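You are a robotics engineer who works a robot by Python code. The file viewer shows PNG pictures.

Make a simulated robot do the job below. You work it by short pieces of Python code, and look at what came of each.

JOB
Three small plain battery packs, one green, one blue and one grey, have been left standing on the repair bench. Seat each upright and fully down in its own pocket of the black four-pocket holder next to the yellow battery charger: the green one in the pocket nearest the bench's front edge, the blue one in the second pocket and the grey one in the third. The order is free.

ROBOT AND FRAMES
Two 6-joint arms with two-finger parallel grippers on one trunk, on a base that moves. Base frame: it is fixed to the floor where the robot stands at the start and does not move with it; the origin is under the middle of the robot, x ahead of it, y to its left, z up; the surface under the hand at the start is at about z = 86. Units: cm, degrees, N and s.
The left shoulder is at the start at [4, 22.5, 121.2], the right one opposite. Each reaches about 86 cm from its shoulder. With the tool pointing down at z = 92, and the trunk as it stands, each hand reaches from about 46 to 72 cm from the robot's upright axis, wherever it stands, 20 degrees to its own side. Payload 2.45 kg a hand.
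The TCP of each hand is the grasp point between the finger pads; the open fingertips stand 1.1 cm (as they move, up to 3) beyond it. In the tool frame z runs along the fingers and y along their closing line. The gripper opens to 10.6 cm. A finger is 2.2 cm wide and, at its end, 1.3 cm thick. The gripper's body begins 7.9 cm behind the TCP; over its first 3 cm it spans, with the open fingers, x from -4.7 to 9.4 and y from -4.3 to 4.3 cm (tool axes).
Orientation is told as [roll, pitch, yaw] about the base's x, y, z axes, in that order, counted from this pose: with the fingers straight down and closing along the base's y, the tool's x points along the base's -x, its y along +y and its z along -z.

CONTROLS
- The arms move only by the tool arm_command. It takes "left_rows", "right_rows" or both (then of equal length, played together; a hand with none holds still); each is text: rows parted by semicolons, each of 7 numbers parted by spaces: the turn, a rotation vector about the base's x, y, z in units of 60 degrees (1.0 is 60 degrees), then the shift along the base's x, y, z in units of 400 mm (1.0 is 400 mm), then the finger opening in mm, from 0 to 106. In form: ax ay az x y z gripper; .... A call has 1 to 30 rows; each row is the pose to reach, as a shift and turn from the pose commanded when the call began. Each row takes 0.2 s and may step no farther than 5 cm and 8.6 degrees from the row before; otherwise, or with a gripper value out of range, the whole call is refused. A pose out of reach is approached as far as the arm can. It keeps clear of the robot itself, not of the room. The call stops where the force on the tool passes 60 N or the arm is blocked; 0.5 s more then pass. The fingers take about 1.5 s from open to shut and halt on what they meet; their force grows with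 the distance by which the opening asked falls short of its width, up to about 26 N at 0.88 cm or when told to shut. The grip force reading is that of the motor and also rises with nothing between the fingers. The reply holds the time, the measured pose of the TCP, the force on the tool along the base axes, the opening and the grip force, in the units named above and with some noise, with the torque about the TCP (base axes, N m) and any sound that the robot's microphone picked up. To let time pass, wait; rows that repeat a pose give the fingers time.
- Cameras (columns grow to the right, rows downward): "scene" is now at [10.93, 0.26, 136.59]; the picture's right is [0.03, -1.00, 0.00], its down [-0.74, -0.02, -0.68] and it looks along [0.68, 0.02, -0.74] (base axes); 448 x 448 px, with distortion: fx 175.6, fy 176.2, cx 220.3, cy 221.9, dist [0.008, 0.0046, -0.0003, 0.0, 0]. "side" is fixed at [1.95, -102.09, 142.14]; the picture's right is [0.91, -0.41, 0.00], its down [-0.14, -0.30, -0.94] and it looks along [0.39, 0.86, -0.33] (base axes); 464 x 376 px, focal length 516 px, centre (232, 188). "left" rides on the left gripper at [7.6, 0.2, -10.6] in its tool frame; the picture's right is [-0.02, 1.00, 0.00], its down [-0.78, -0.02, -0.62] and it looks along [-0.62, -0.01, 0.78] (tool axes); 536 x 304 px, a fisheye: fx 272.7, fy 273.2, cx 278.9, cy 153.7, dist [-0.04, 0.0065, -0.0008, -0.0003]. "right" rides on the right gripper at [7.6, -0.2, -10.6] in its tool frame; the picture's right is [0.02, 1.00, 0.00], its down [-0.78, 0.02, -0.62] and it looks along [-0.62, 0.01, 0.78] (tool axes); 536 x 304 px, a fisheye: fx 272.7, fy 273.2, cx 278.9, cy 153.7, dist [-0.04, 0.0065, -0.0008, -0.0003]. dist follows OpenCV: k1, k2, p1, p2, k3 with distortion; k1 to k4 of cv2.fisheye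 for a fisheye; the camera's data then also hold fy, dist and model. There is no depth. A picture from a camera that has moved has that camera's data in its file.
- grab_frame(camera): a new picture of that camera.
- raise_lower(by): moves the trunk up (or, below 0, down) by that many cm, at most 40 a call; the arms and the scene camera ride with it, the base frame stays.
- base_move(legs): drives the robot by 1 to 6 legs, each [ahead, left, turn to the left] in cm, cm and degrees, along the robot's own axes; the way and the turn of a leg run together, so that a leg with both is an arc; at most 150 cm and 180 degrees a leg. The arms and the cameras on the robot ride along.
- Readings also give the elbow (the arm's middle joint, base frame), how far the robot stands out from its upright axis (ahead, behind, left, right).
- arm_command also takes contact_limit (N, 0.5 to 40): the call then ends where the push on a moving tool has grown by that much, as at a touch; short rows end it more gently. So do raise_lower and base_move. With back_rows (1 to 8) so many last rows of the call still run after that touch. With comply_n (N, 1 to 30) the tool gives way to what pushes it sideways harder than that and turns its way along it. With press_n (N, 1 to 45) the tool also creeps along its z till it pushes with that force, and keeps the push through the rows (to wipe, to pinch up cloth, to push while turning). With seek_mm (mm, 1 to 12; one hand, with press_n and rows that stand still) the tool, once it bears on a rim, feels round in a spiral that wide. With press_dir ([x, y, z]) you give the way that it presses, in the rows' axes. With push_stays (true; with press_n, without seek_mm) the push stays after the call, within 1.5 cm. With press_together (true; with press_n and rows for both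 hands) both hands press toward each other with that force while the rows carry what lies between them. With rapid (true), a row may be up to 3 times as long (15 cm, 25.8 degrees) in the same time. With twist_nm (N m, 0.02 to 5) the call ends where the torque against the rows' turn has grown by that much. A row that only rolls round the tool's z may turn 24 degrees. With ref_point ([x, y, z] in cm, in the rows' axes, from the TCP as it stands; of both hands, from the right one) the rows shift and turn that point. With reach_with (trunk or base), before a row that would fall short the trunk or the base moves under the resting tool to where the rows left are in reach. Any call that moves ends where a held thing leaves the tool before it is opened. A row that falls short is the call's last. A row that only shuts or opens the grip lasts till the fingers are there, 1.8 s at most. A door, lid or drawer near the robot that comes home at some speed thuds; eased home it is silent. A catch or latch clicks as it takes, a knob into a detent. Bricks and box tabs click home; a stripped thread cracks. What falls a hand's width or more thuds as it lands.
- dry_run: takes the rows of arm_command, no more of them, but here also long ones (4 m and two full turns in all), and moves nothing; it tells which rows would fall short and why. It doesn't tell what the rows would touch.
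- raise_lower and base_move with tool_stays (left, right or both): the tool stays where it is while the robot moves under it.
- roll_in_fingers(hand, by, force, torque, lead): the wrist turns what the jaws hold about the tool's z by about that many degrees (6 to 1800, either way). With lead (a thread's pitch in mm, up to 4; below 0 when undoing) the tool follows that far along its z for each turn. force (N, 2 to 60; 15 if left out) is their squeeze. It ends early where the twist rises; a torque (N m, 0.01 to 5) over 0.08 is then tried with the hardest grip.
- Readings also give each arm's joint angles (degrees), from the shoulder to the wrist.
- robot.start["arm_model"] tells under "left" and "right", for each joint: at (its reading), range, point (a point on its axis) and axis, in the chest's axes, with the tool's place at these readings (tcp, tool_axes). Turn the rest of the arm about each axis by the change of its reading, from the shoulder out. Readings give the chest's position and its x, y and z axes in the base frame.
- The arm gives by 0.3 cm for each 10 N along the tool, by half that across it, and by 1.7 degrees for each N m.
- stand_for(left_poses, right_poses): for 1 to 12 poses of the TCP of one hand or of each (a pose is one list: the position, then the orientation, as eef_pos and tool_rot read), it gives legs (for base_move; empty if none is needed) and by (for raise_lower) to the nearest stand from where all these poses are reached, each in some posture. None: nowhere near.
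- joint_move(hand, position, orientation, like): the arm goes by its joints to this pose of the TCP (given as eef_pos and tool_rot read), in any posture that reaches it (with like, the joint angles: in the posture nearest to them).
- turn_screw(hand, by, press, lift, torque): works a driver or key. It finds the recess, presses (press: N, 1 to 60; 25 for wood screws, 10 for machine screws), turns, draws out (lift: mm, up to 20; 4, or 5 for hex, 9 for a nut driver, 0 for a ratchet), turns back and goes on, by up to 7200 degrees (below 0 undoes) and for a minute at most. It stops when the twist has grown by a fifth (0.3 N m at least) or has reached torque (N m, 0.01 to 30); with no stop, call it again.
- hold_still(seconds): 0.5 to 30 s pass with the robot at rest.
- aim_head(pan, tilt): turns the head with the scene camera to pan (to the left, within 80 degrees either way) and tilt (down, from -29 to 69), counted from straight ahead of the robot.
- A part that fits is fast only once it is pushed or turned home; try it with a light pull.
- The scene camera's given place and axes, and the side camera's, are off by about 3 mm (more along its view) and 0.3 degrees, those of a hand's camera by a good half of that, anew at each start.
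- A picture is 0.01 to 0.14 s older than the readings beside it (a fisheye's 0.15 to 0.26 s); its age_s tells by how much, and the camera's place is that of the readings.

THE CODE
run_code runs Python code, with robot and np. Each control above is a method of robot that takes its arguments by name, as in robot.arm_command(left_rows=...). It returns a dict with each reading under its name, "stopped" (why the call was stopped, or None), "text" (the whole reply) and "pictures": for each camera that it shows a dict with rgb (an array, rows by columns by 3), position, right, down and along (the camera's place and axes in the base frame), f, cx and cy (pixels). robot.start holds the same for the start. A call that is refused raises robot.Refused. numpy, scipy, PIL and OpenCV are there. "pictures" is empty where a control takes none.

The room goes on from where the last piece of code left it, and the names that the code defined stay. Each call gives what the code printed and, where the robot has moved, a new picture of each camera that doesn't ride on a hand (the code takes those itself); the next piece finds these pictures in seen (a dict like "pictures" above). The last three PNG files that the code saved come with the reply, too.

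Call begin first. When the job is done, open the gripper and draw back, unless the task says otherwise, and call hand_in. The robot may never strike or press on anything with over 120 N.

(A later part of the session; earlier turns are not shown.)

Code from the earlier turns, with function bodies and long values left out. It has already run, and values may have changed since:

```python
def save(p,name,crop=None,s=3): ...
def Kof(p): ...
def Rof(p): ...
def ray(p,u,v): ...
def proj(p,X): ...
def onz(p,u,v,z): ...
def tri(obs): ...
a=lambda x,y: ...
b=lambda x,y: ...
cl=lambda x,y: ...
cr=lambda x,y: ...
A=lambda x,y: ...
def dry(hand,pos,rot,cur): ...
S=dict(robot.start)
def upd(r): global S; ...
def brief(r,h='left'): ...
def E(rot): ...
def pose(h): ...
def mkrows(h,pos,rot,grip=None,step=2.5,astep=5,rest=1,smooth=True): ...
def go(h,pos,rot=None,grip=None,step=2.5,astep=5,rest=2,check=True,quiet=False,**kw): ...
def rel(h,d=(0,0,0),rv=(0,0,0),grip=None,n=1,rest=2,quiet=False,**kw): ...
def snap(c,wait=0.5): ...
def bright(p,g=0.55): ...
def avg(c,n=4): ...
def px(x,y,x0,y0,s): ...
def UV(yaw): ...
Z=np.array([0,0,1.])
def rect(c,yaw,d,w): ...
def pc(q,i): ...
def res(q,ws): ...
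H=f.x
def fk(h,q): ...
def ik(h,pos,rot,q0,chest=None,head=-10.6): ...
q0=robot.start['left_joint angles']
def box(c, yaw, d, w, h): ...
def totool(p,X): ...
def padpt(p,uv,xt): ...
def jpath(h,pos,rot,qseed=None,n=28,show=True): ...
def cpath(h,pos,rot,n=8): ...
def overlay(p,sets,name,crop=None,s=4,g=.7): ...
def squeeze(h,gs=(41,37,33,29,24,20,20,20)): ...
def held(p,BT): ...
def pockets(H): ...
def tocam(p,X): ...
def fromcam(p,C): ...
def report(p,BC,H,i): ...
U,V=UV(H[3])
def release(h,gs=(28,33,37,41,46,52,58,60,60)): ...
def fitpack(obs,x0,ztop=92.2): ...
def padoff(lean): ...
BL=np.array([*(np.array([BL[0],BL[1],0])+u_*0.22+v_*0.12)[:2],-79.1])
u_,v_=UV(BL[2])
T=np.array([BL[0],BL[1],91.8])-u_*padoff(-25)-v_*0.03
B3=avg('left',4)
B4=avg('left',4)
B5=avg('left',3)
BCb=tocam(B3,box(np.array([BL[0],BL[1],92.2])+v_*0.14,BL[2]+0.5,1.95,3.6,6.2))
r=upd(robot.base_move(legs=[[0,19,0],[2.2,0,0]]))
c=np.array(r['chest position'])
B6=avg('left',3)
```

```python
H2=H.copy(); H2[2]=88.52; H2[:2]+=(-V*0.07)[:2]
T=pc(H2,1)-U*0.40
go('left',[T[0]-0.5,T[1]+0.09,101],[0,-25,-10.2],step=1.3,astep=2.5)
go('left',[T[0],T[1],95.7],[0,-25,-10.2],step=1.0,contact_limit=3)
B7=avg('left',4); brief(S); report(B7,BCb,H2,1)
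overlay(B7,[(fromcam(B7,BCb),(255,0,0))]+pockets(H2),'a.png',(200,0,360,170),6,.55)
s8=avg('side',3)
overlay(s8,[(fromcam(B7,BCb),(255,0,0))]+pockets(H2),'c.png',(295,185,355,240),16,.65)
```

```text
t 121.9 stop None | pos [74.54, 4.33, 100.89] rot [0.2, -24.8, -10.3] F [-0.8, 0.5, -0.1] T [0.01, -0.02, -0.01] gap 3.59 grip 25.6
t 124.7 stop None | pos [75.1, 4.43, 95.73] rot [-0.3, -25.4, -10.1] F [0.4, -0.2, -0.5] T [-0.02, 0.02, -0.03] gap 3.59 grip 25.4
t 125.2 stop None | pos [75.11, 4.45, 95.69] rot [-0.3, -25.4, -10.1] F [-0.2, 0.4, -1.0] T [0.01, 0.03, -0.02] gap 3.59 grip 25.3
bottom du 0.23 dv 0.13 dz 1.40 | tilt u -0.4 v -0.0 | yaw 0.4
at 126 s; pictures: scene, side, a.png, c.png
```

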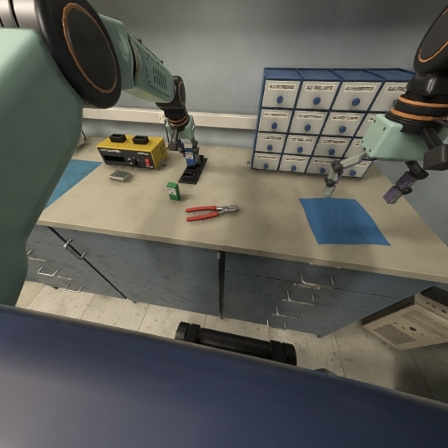

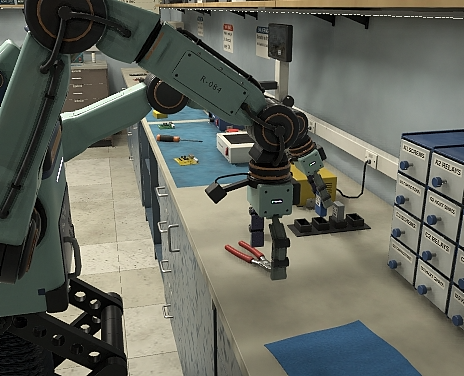

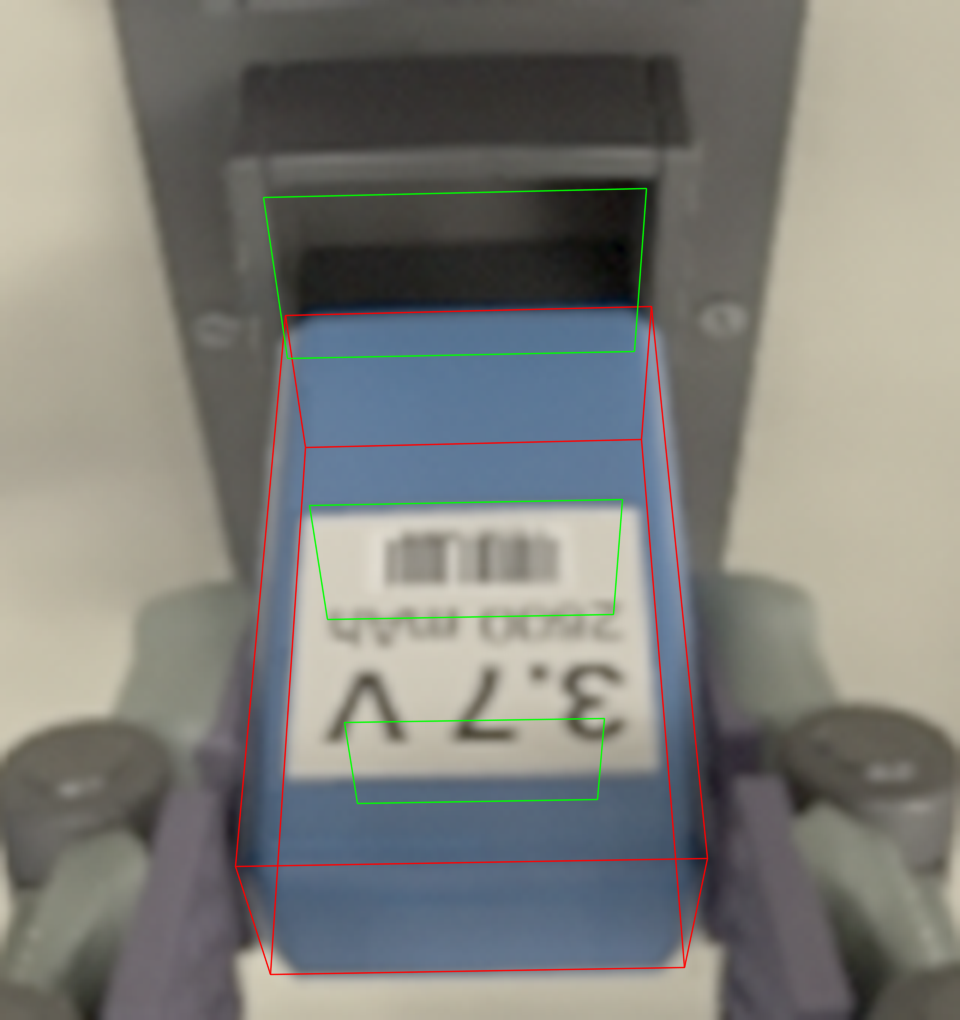

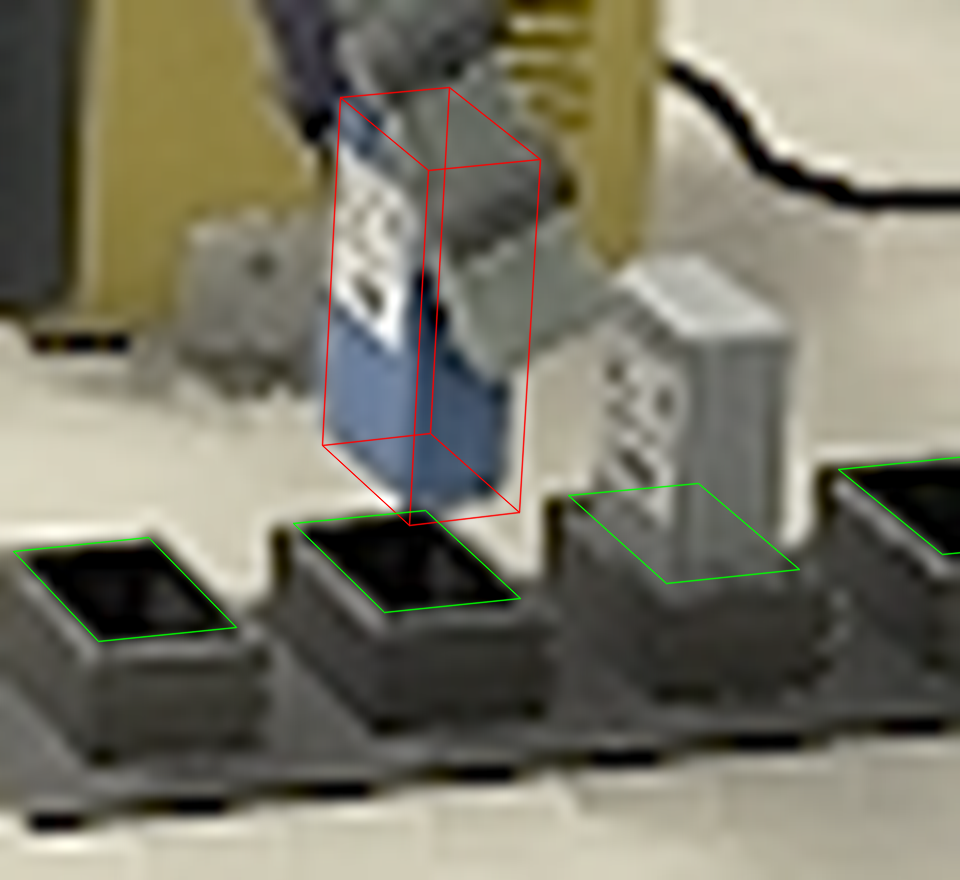

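```python
r=rel('left',d=-Z*4.1,rv=(0,0.3,-0.2),n=26,rest=1,contact_limit=4)
B8=avg('left',4); brief(S); print(S['left_mean force']); report(B8,BCb,H2,1)
overlay(B8,[(fromcam(B8,BCb),(255,0,0))]+pockets(H2),'a.png',(200,0,360,170),6,.55)
save(bright(avg('side',3),.65),'b.png',(295,185,355,240),16)
```

```text
t 131.4 stop stopped in row 26 (left hand): the force on the tool changed by as much as was asked; the commanded pose now lies on the row's line, as far along as the tool got | pos [75.12, 4.5, 92.17] rot [-0.3, -24.9, -10.1] F [1.2, -0.3, 0.3] T [0.02, -0.03, 0.01] gap 3.59 grip 25.8
t 131.9 stop None | pos [75.11, 4.5, 92.17] rot [-0.3, -24.9, -10.1] F [-1.3, -1.2, -0.1] T [0.03, 0.03, 0.01] gap 3.59 grip 25.1
[0.11, -0.09, -0.01]
bottom du 0.13 dv -0.00 dz -1.96 | tilt u 0.1 v 0.1 | yaw 0.5
at 132 s; pictures: scene, side, a.png, b.png
```

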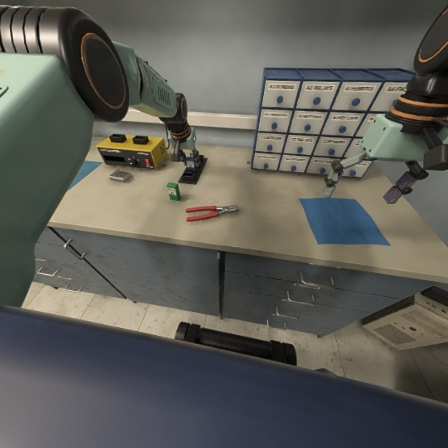

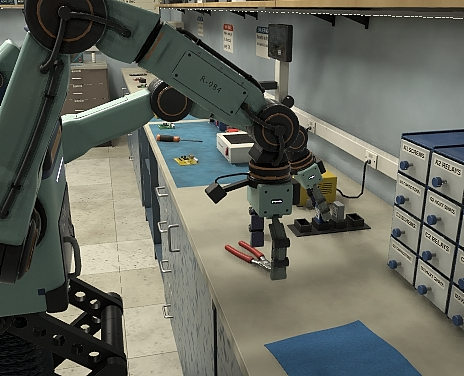

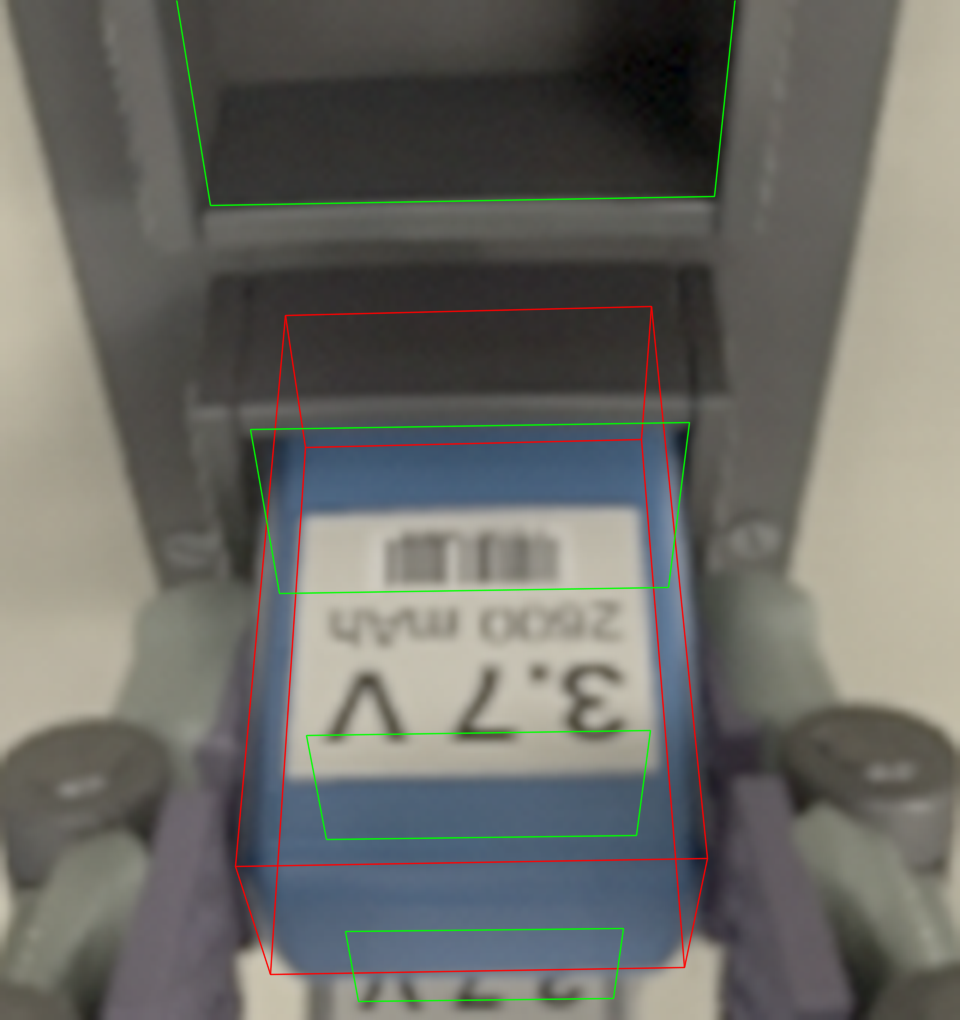

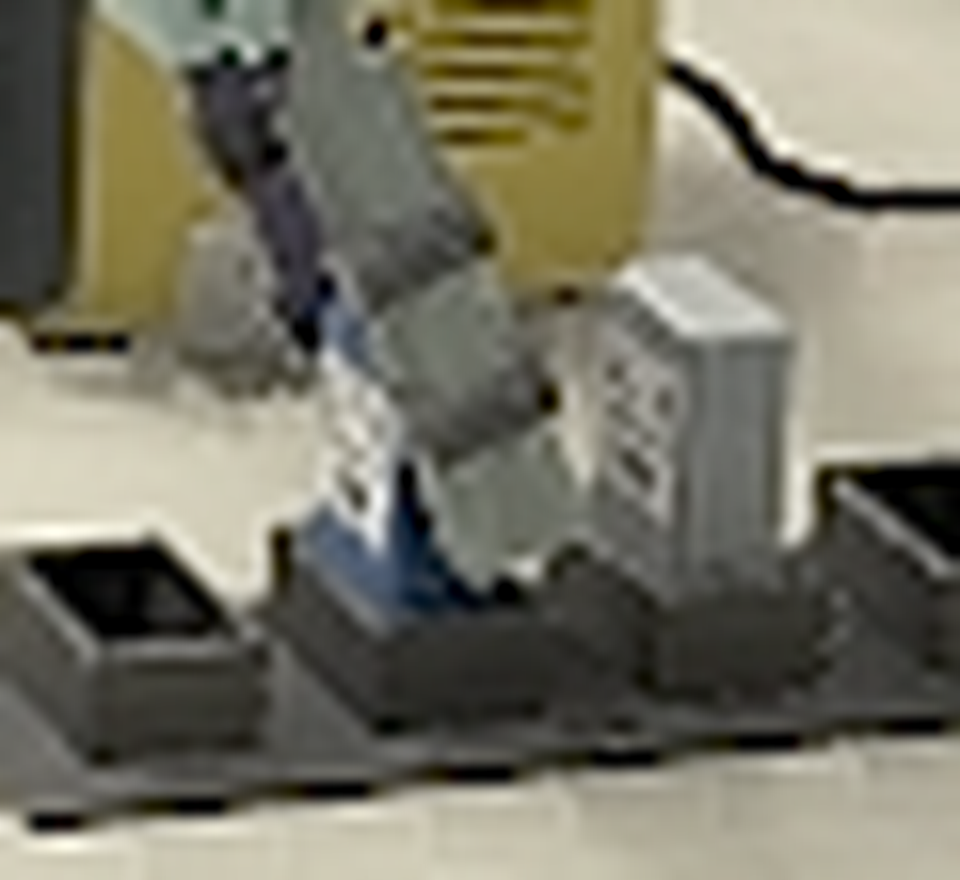

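```python
r=rel('left',d=-Z*0.35,n=5,rest=1,contact_limit=7)
assert S['left_eef_pos'][2]>91.85
rel('left',d=Z*0.12)
release('left')
rel('left',d=Z*5.5-U*0.5,n=6,contact_limit=4)
B9=avg('left',3)
overlay(B9,[(fromcam(B8,BCb),(255,0,0))],'a.png',(200,0,360,170),6,.55)
go('left',[70,5.5,101],[0,-20,-12],step=1.5)
go('left',[57.5,9.0,99],[0,-12,-17.8],step=1.5)
N1=avg('left',3); brief(S)
overlay(N1,[(box([58.45,8.7,92.2],-17.8,1.95,3.6,6.2),(255,0,0))],'b.png',(180,0,380,200),5)
save(bright(avg('side',3),.65),'c.png',(295,185,365,245),14)
print(ik('left',[70.2,5.3,92.2],[0,-18,-10.2],q0),ik('left',[58.2,8.7,91.8],[0,-18,-18],q0))
```

```text
t 133.8 stop None | pos [75.11, 4.5, 92.17] rot [-0.4, -25.0, -10.2] F [-0.1, 1.0, 3.7] T [0.01, 0.06, -0.01] gap 3.59 grip 25.5
t 134.5 stop None | pos [75.11, 4.5, 92.17] rot [-0.4, -25.0, -10.2] F [-0.2, 1.1, 4.6] T [0.02, 0.01, 0.02] gap 3.59 grip 25.7
t 138.6 stop None | pos [75.1, 4.5, 92.18] rot [-0.3, -24.9, -10.2] F [0.4, 0.2, 0.4] T [0.02, -0.01, 0.0] gap 6.03 grip 0.0
t 141.3 stop None | pos [74.69, 4.57, 97.47] rot [-0.3, -24.9, -10.2] F [0.4, 0.5, -0.4] T [-0.02, -0.02, 0.01] gap 6.03 grip 0.1
t 143.7 stop None | pos [69.86, 5.42, 100.98] rot [0.1, -20.1, -12.0] F [-0.3, -0.8, 0.2] T [0.01, 0.04, -0.01] gap 6.03 grip 0.1
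t 146.3 stop None | pos [57.54, 8.9, 98.89] rot [0.0, -12.0, -17.8] F [0.2, -0.3, 0.8] T [0.02, 0.0, -0.02] gap 6.03 grip 0.0
t 146.8 stop None | pos [57.56, 8.9, 98.89] rot [0.0, -12.0, -17.8] F [0.0, 0.2, -0.6] T [-0.02, 0.03, -0.05] gap 6.03 grip 0.0
(array([122.18,   2.36,   0.  ,  62.59,  -1.06, -41.58,  -1.12]), 0.0) (array([140.75,   7.9 ,   0.  , 100.41,  -5.26, -22.59,  -8.82]), 0.0)
at 147 s; pictures: scene, side, a.png, b.png, c.png
```

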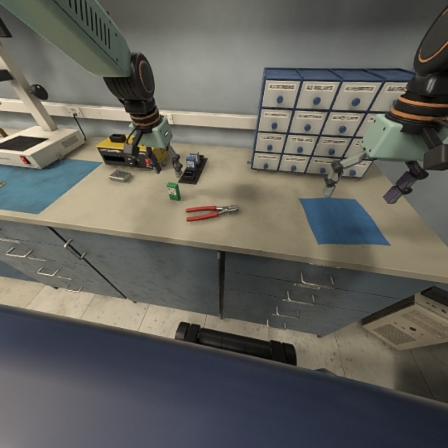

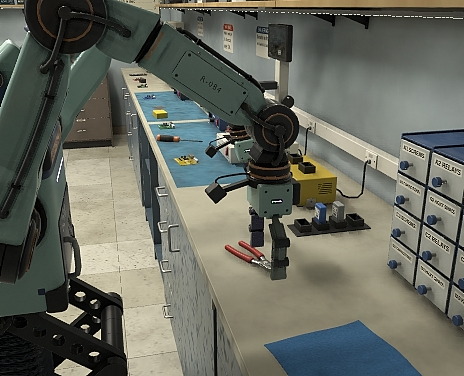

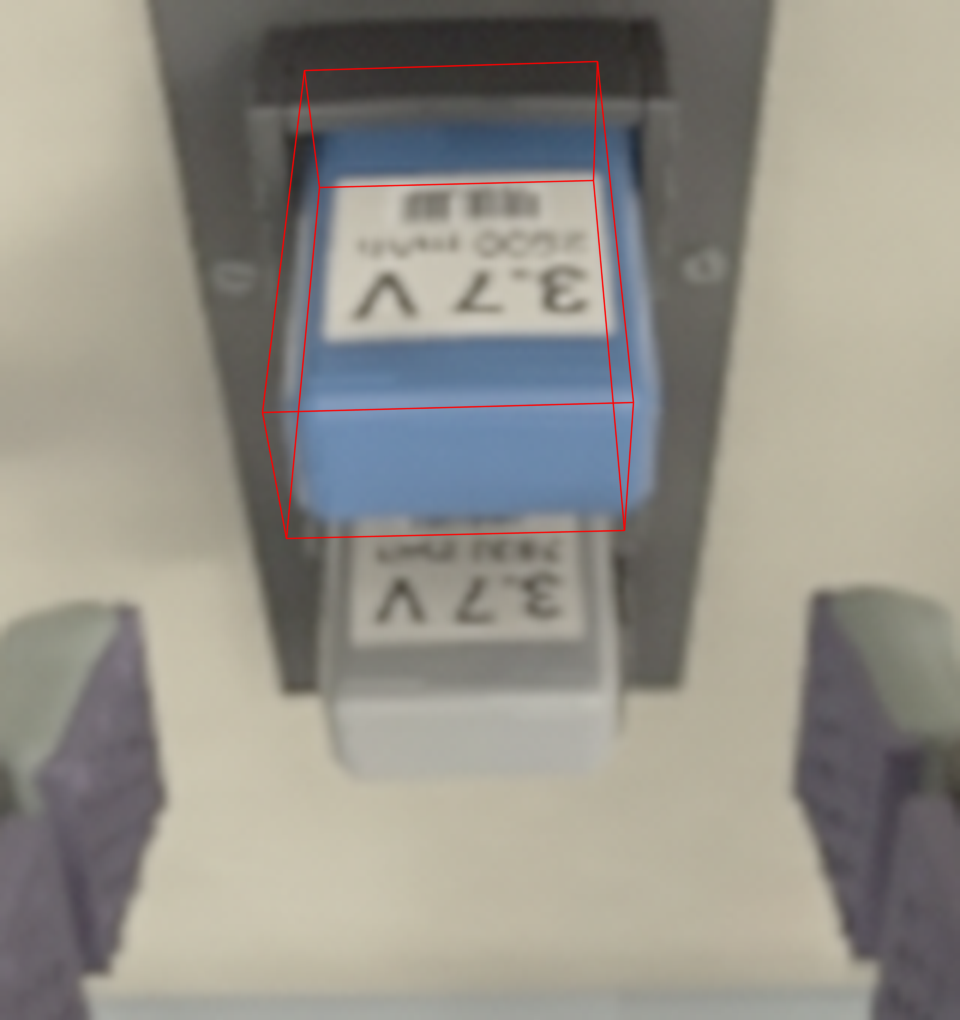

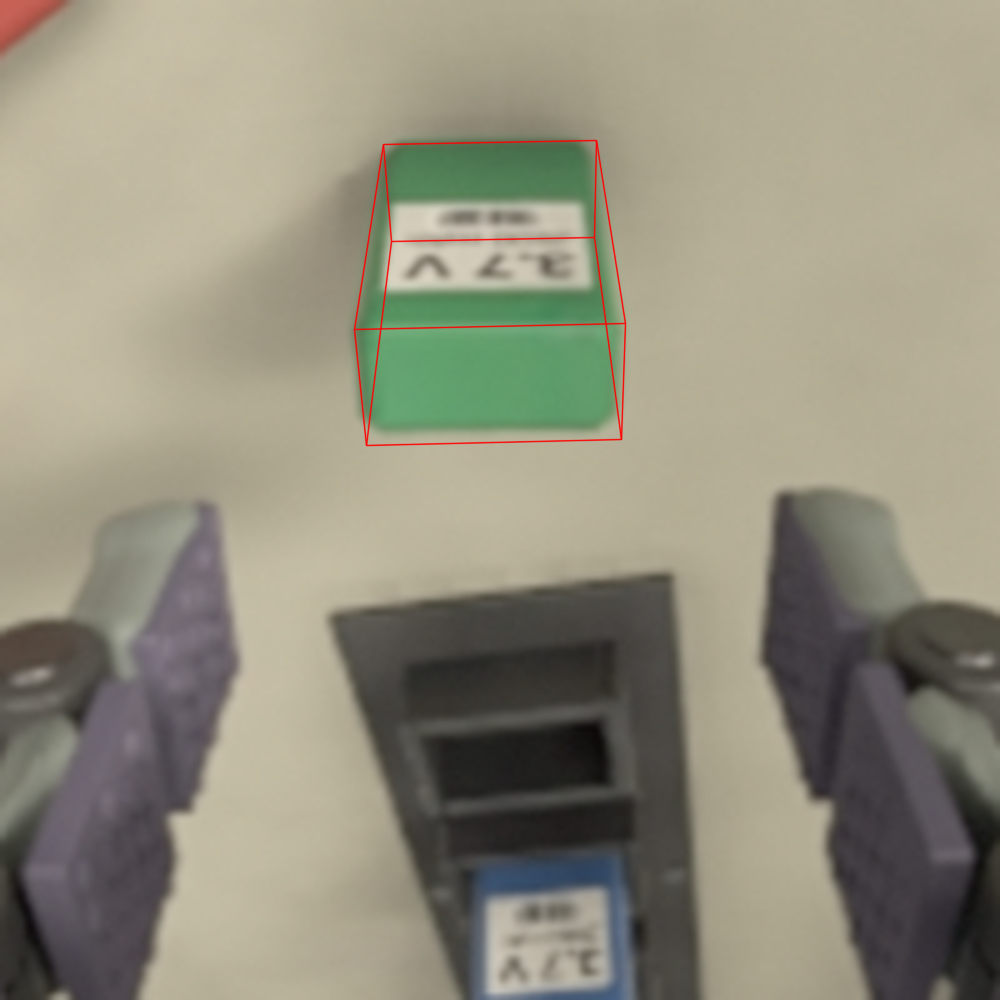

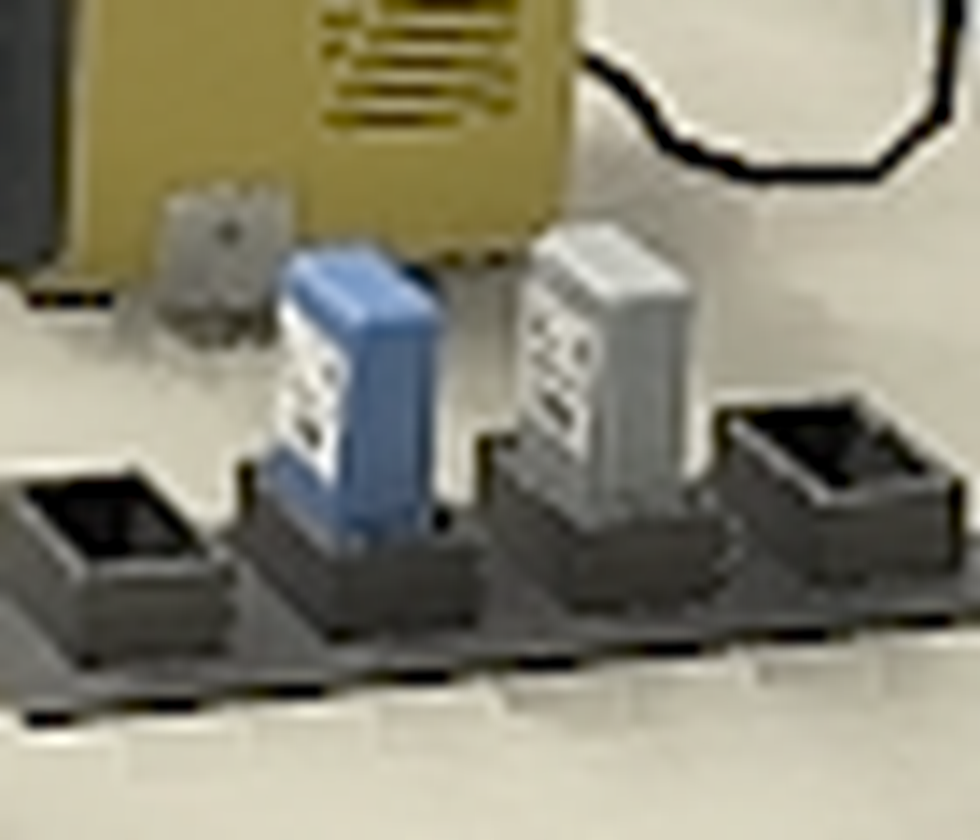

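```python
GN=np.array([58.37,8.71,-18.6]); u_,v_=UV(GN[2])
T=np.array([GN[0],GN[1],95.5])-u_*padoff(-17)-v_*0.06
go('left',T,[0,-17,GN[2]],step=1.0,astep=2,contact_limit=3)
N2=avg('left',3); brief(S)
overlay(N2,[(box([GN[0],GN[1],92.2],GN[2],1.95,3.6,6.2),(255,0,0))],'a.png',(180,0,380,200),5)
```

```text
t 149.4 stop None | pos [58.15, 8.88, 95.58] rot [-0.2, -16.8, -18.8] F [0.4, 0.7, 0.4] T [0.0, 0.05, 0.03] gap 6.03 grip 0.2
t 149.9 stop None | pos [58.15, 8.87, 95.58] rot [-0.2, -16.9, -18.7] F [-0.9, -0.5, 0.3] T [0.03, 0.0, 0.02] gap 6.03 grip 0.0
at 150 s; pictures: scene, side, a.png
```

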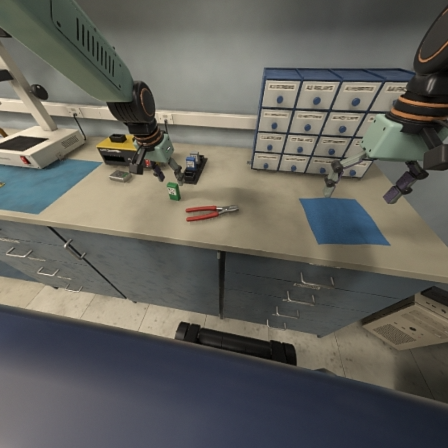

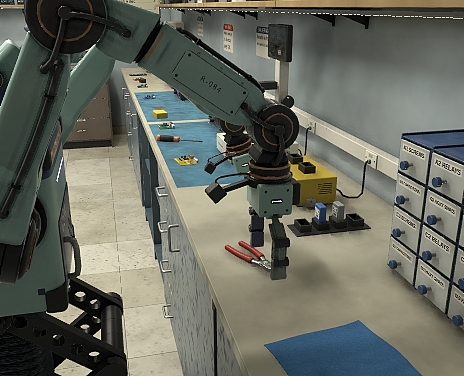

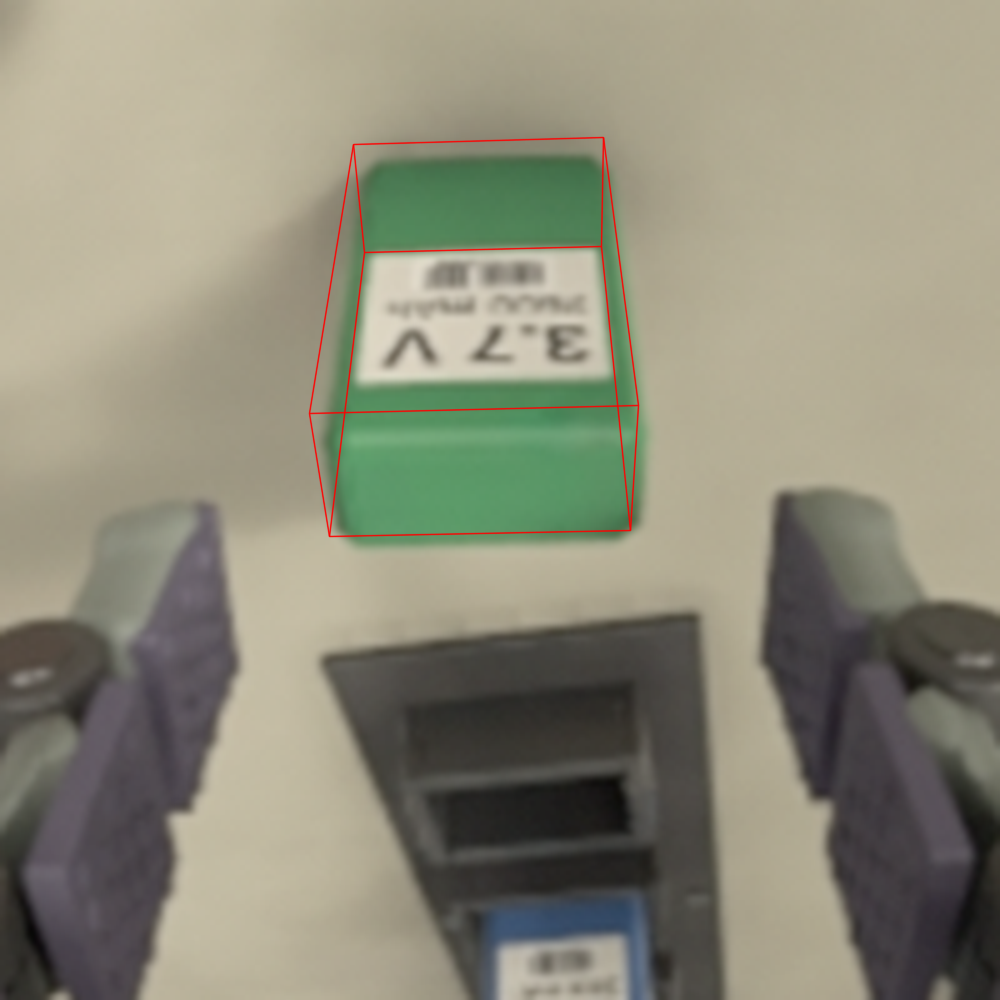

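```python
GN=np.array([58.48,8.72,-18.9]); u_,v_=UV(GN[2])
rel('left',d=-Z*3.7+u_*0.1-v_*0.1,rv=(0.2,0,-0.2),n=6,contact_limit=3)
rel('left',grip=46,rest=1)
N3=avg('left',4); brief(S)
overlay(N3,[(box([GN[0],GN[1],92.2],GN[2],1.95,3.6,6.2),(255,0,0))],'a.png',(180,0,380,200),5)
```

```text
t 152.0 stop None | pos [58.23, 8.67, 91.89] rot [0.2, -16.7, -18.8] F [0.6, -0.2, 0.7] T [0.0, -0.01, -0.03] gap 6.03 grip 0.1
t 152.8 stop None | pos [58.21, 8.71, 91.9] rot [0.2, -16.7, -18.8] F [-0.4, 0.0, -0.1] T [-0.02, -0.01, -0.01] gap 4.6 grip 0.1
t 153.3 stop None | pos [58.22, 8.7, 91.9] rot [0.2, -16.7, -18.8] F [0.5, -0.1, -0.6] T [-0.03, -0.03, 0.01] gap 4.6 grip 0.0
at 153 s; pictures: scene, side, a.png
```

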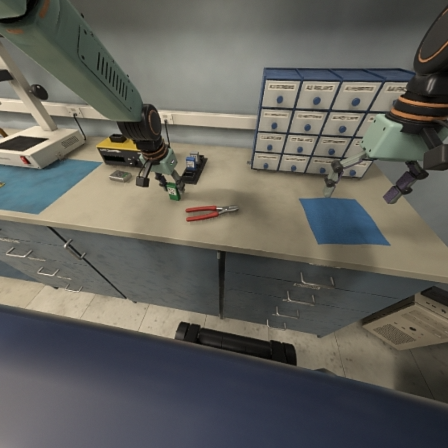

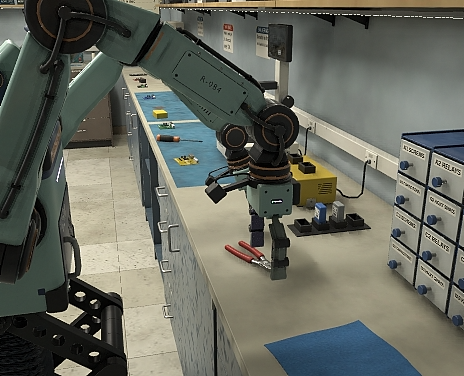

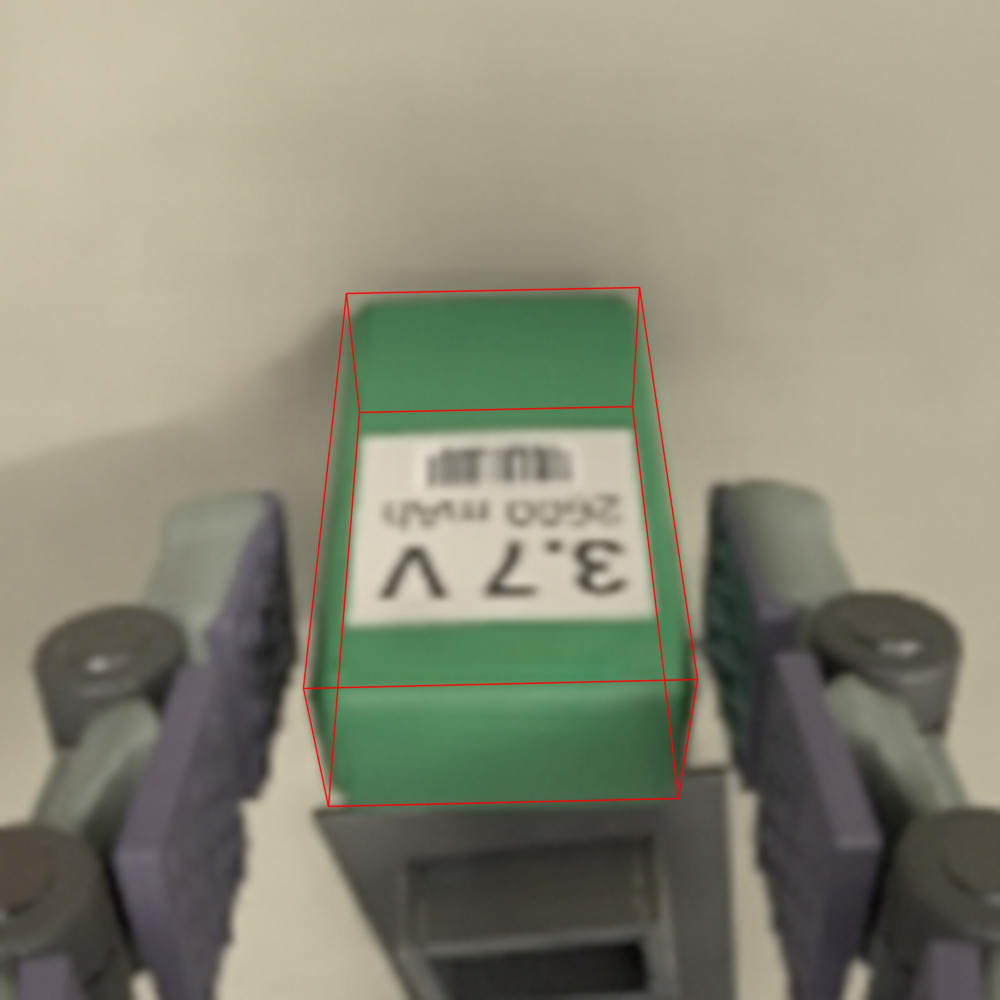

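```python
squeeze('left')
assert 3.3<S['left_finger_gap']<3.8
BCg=tocam(N3,box(np.array([GN[0],GN[1],92.2])+u_*0.05-v_*0.05,GN[2],1.95,3.6,6.2))
rel('left',d=(0,0,6),n=6)
T=pc(H2,0)-U*0.27+V*0.02
go('left',[T[0]-0.3,T[1]+0.05,98],[0,-16.7,-10.2],step=1.3,astep=2)
go('left',[T[0],T[1],95.6],[0,-16.7,-10.2],step=0.8,contact_limit=3)
N4=avg('left',4); brief(S); report(N4,BCg,H2,0)
overlay(N4,[(fromcam(N4,BCg),(255,0,0))]+pockets(H2),'a.png',(200,0,360,170),6,.55)
s8=avg('side',3)
overlay(s8,[(fromcam(N4,BCg),(255,0,0))]+pockets(H2),'c.png',(280,185,340,240),16,.65)
```

```text
t 155.5 stop None | pos [58.22, 8.7, 91.91] rot [0.2, -16.7, -18.8] F [-0.1, -0.2, -0.8] T [-0.01, 0.0, -0.02] gap 3.58 grip 25.8
t 157.2 stop None | pos [58.11, 8.61, 98.02] rot [0.2, -16.7, -18.8] F [0.2, -0.9, -0.9] T [-0.02, 0.01, 0.02] gap 3.58 grip 25.3
t 160.2 stop None | pos [69.9, 5.56, 97.9] rot [0.0, -16.8, -10.3] F [-0.4, -0.5, -0.1] T [-0.01, -0.03, -0.03] gap 3.58 grip 24.8
t 161.9 stop None | pos [70.27, 5.29, 95.51] rot [0.1, -16.8, -10.4] F [0.2, -0.1, -0.2] T [0.0, 0.0, 0.01] gap 3.58 grip 24.6
t 162.4 stop None | pos [70.27, 5.31, 95.52] rot [0.0, -16.8, -10.3] F [0.3, 0.6, -0.5] T [0.01, 0.0, 0.0] gap 3.58 grip 25.2
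bottom du 0.16 dv -0.01 dz 1.17 | tilt u -0.0 v 0.2 | yaw -0.2
at 163 s; pictures: scene, side, a.png, c.png
```

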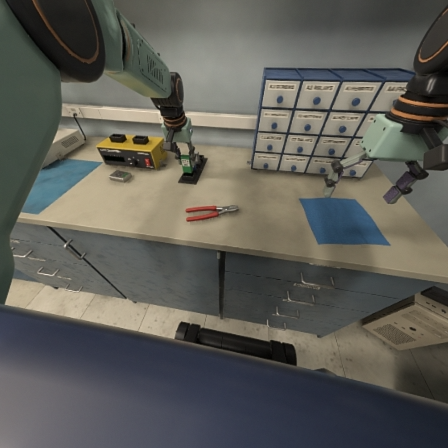

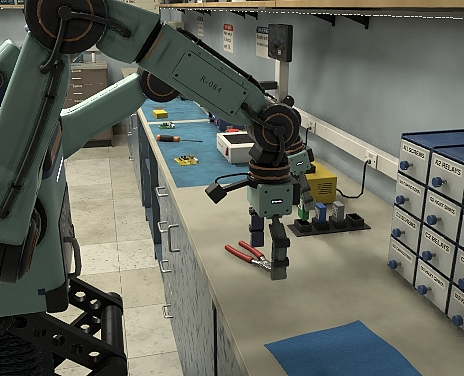

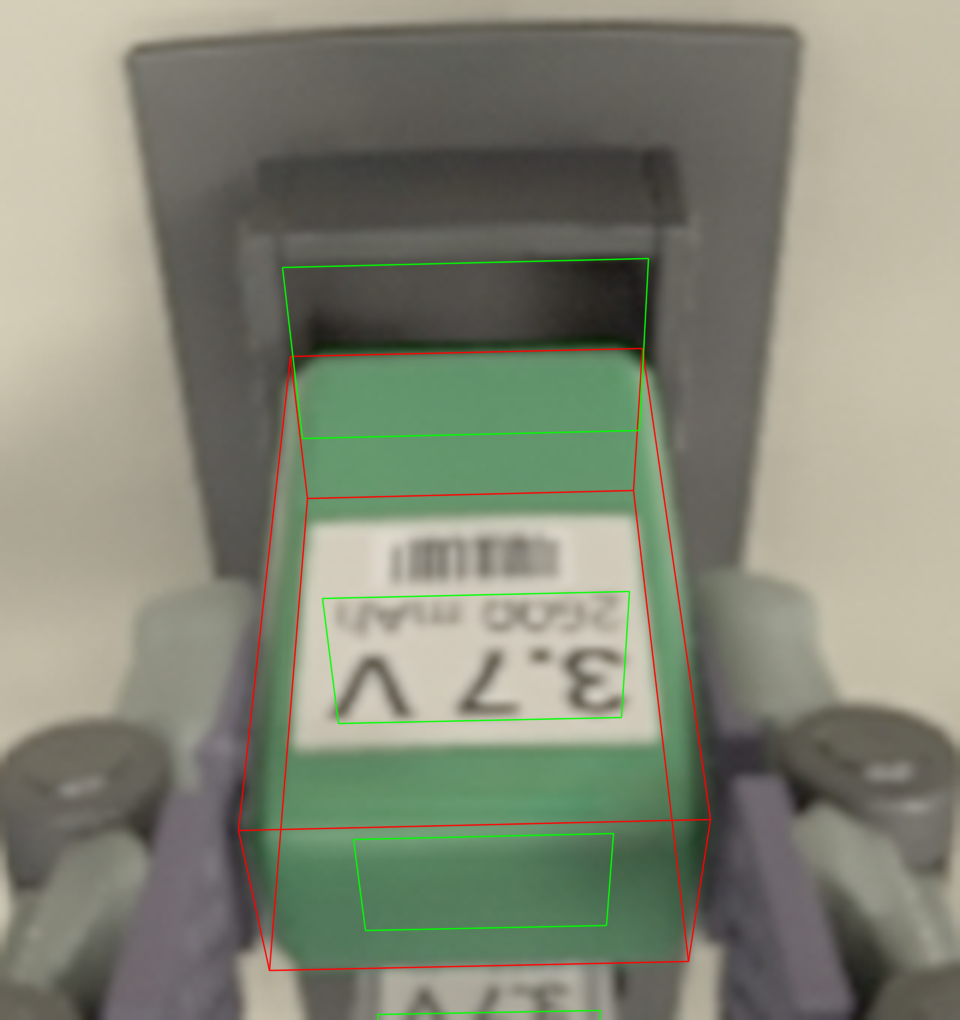

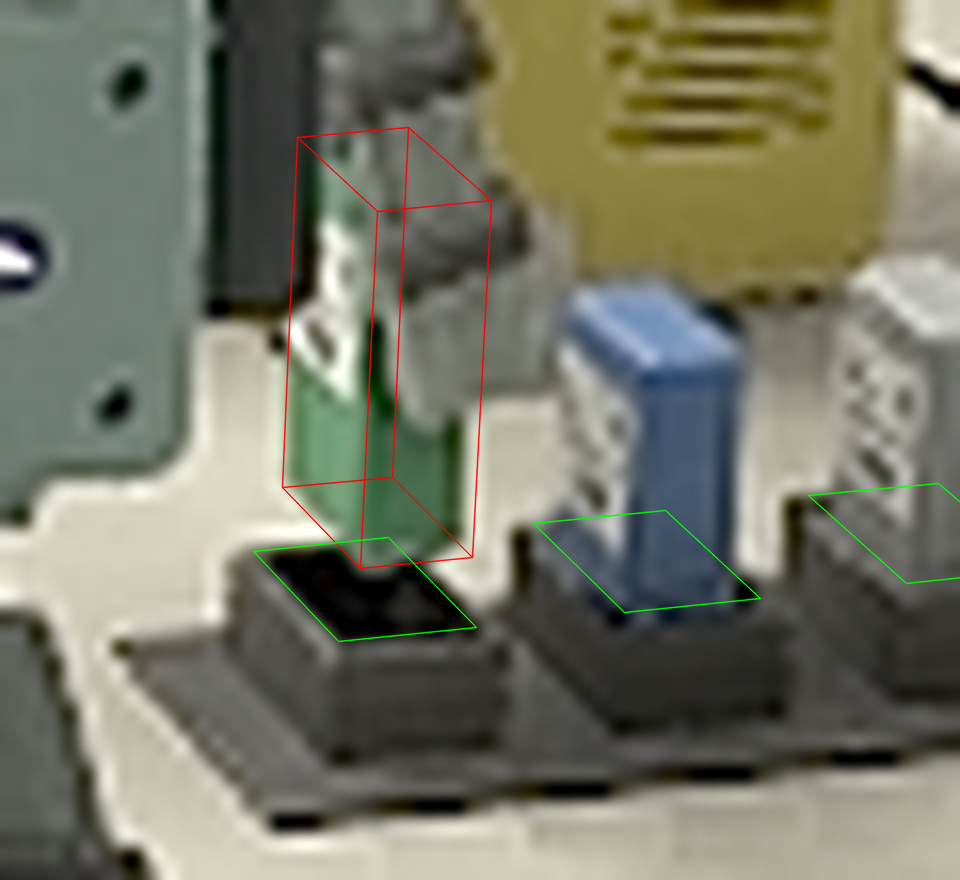

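```python
r=rel('left',d=-Z*3.75-U*0.05,n=24,rest=1,contact_limit=4)
N5=avg('left',4); brief(S); print(S['left_mean force']); report(N5,BCg,H2,0)
overlay(N5,[(fromcam(N5,BCg),(255,0,0))]+pockets(H2),'a.png',(200,0,360,170),6,.55)
save(bright(avg('side',3),.65),'b.png',(280,185,340,240),16)
```

```text
t 168.4 stop stopped in row 25 (left hand): the force on the tool changed by as much as was asked; the commanded pose now lies on the row's line, as far along as the tool got | pos [70.16, 5.2, 92.28] rot [0.3, -16.9, -10.4] F [0.7, 0.0, 0.3] T [0.03, 0.03, 0.01] gap 3.58 grip 24.8
t 168.9 stop None | pos [70.16, 5.2, 92.28] rot [0.3, -16.9, -10.4] F [-0.9, 0.1, 0.3] T [0.0, 0.01, 0.0] gap 3.58 grip 25.8
[-0.02, 0.15, 0.32]
bottom du 0.22 dv -0.08 dz -1.97 | tilt u -0.2 v 0.1 | yaw -0.2
at 169 s; pictures: scene, side, a.png, b.png
```

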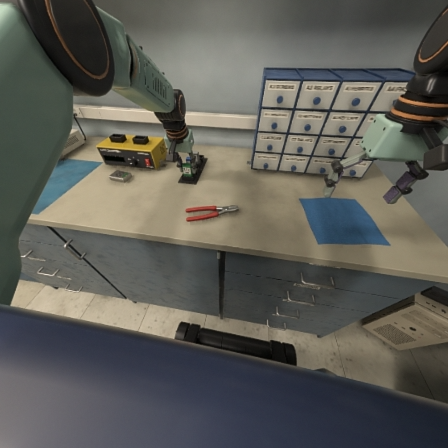

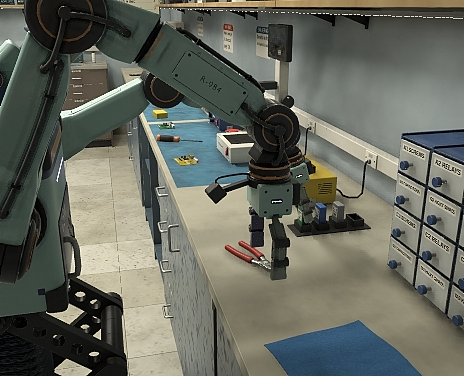

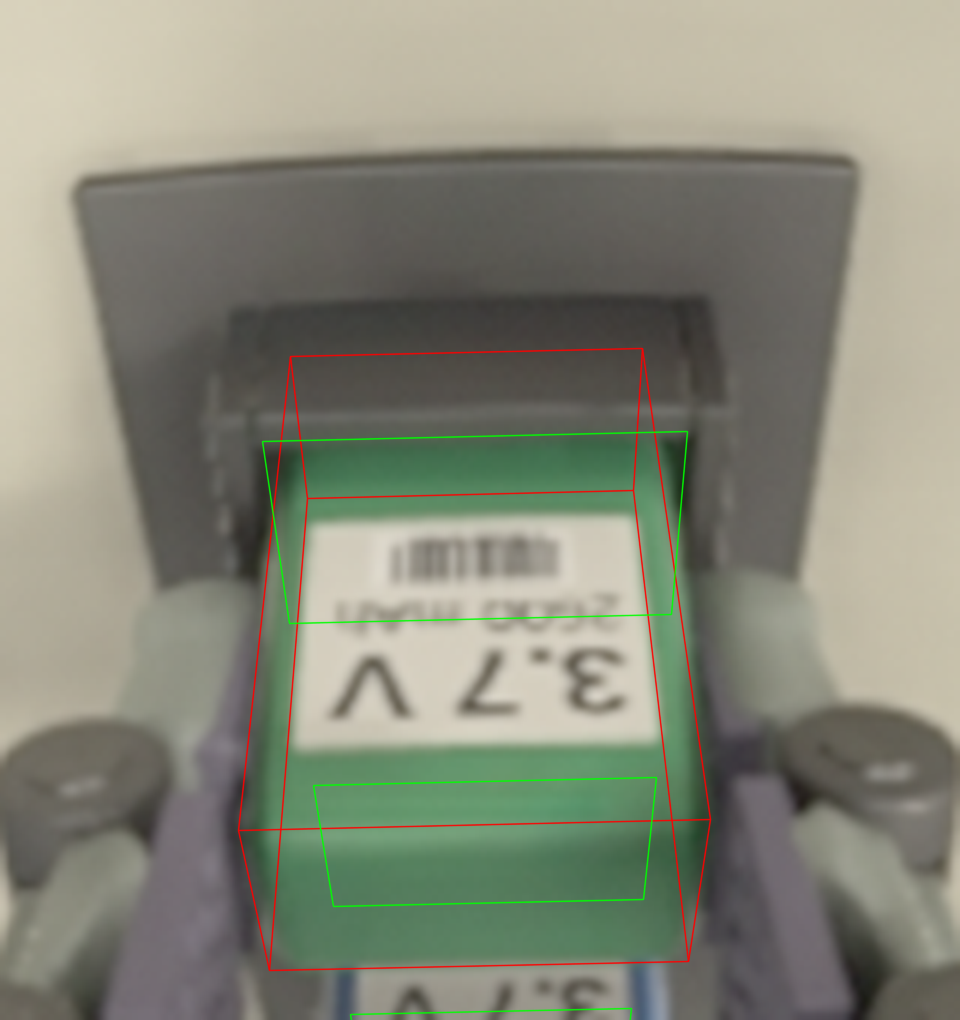

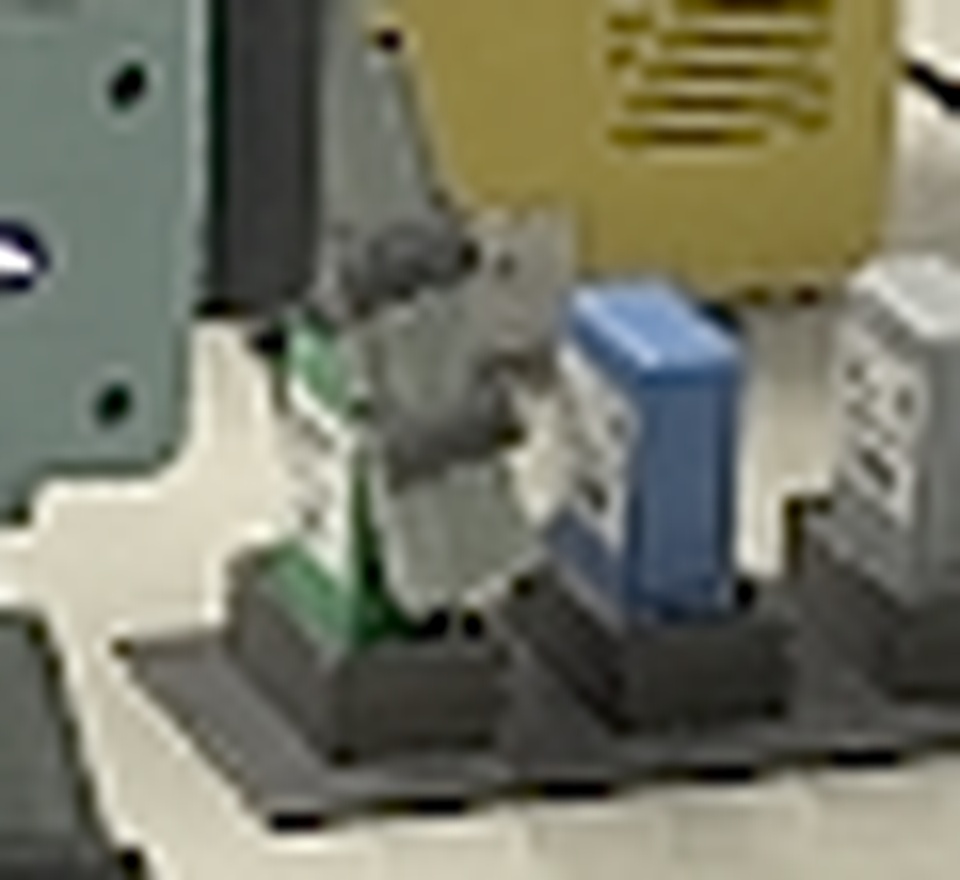

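```python
r=rel('left',d=-Z*0.3,n=5,rest=1,contact_limit=7)
assert S['left_eef_pos'][2]>92.0
rel('left',d=Z*0.1)
release('left')
rel('left',d=Z*6-U*0.5,n=6,contact_limit=4)
go('left',[66,6.5,101],[0,-8,-10.2],step=1.5)
N6=avg('left',3)
save(bright(N6,.6)[::-1,::-1].copy(),'a.png',(170,100,350,304),5)
go('left',[52,16,108],[0,0,-10.2],grip=106)
upd(robot.hold_still(seconds=3))
sF=avg('side',3); cF=avg('scene',3)
save(bright(sF,.65),'b.png',(280,185,375,245),11)
save(bright(cF,.8),'c.png',(80,110,320,250),4.5)
brief(S);brief(S,'right')
```

```text
t 170.8 stop None | pos [70.16, 5.2, 92.28] rot [0.3, -17.2, -10.4] F [0.5, 0.1, 4.6] T [0.01, 0.05, 0.01] gap 3.58 grip 25.3
t 171.5 stop None | pos [70.31, 5.18, 92.43] rot [0.2, -17.0, -10.4] F [0.6, -0.1, 3.0] T [0.05, -0.01, 0.04] gap 3.58 grip 25.4
t 174.5 stop None | pos [70.31, 5.23, 92.05] rot [0.3, -17.2, -10.4] F [0.3, 0.2, 0.8] T [-0.01, -0.03, 0.0] gap 6.0 grip 0.2
t 177.5 stop None | pos [69.76, 5.28, 98.1] rot [0.3, -17.2, -10.4] F [-0.1, -0.6, 0.0] T [0.04, 0.0, 0.0] gap 6.0 grip 0.0
t 179.3 stop None | pos [66.04, 6.65, 101.04] rot [-0.2, -8.0, -10.3] F [0.5, -0.5, -0.3] T [0.0, -0.02, -0.01] gap 6.0 grip 0.1
t 182.5 stop None | pos [52.02, 15.9, 107.96] rot [0.1, 0.0, -10.2] F [0.3, 1.1, 0.1] T [0.01, 0.01, 0.04] gap 10.55 grip 0.0
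t 186.5 stop None | pos [52.0, 15.88, 107.96] rot [0.1, 0.0, -10.2] F [-0.4, -0.6, 1.0] T [0.0, -0.01, 0.02] gap 10.55 grip 0.0
t 186.5 stop None | pos [37.84, -35.34, 104.02] rot [0.0, 0.4, -10.8] F [-0.2, 0.4, 0.3] T [-0.01, -0.03, -0.05] gap 10.58 grip 0.0
at 187 s; pictures: scene, side, a.png, b.png, c.png
```

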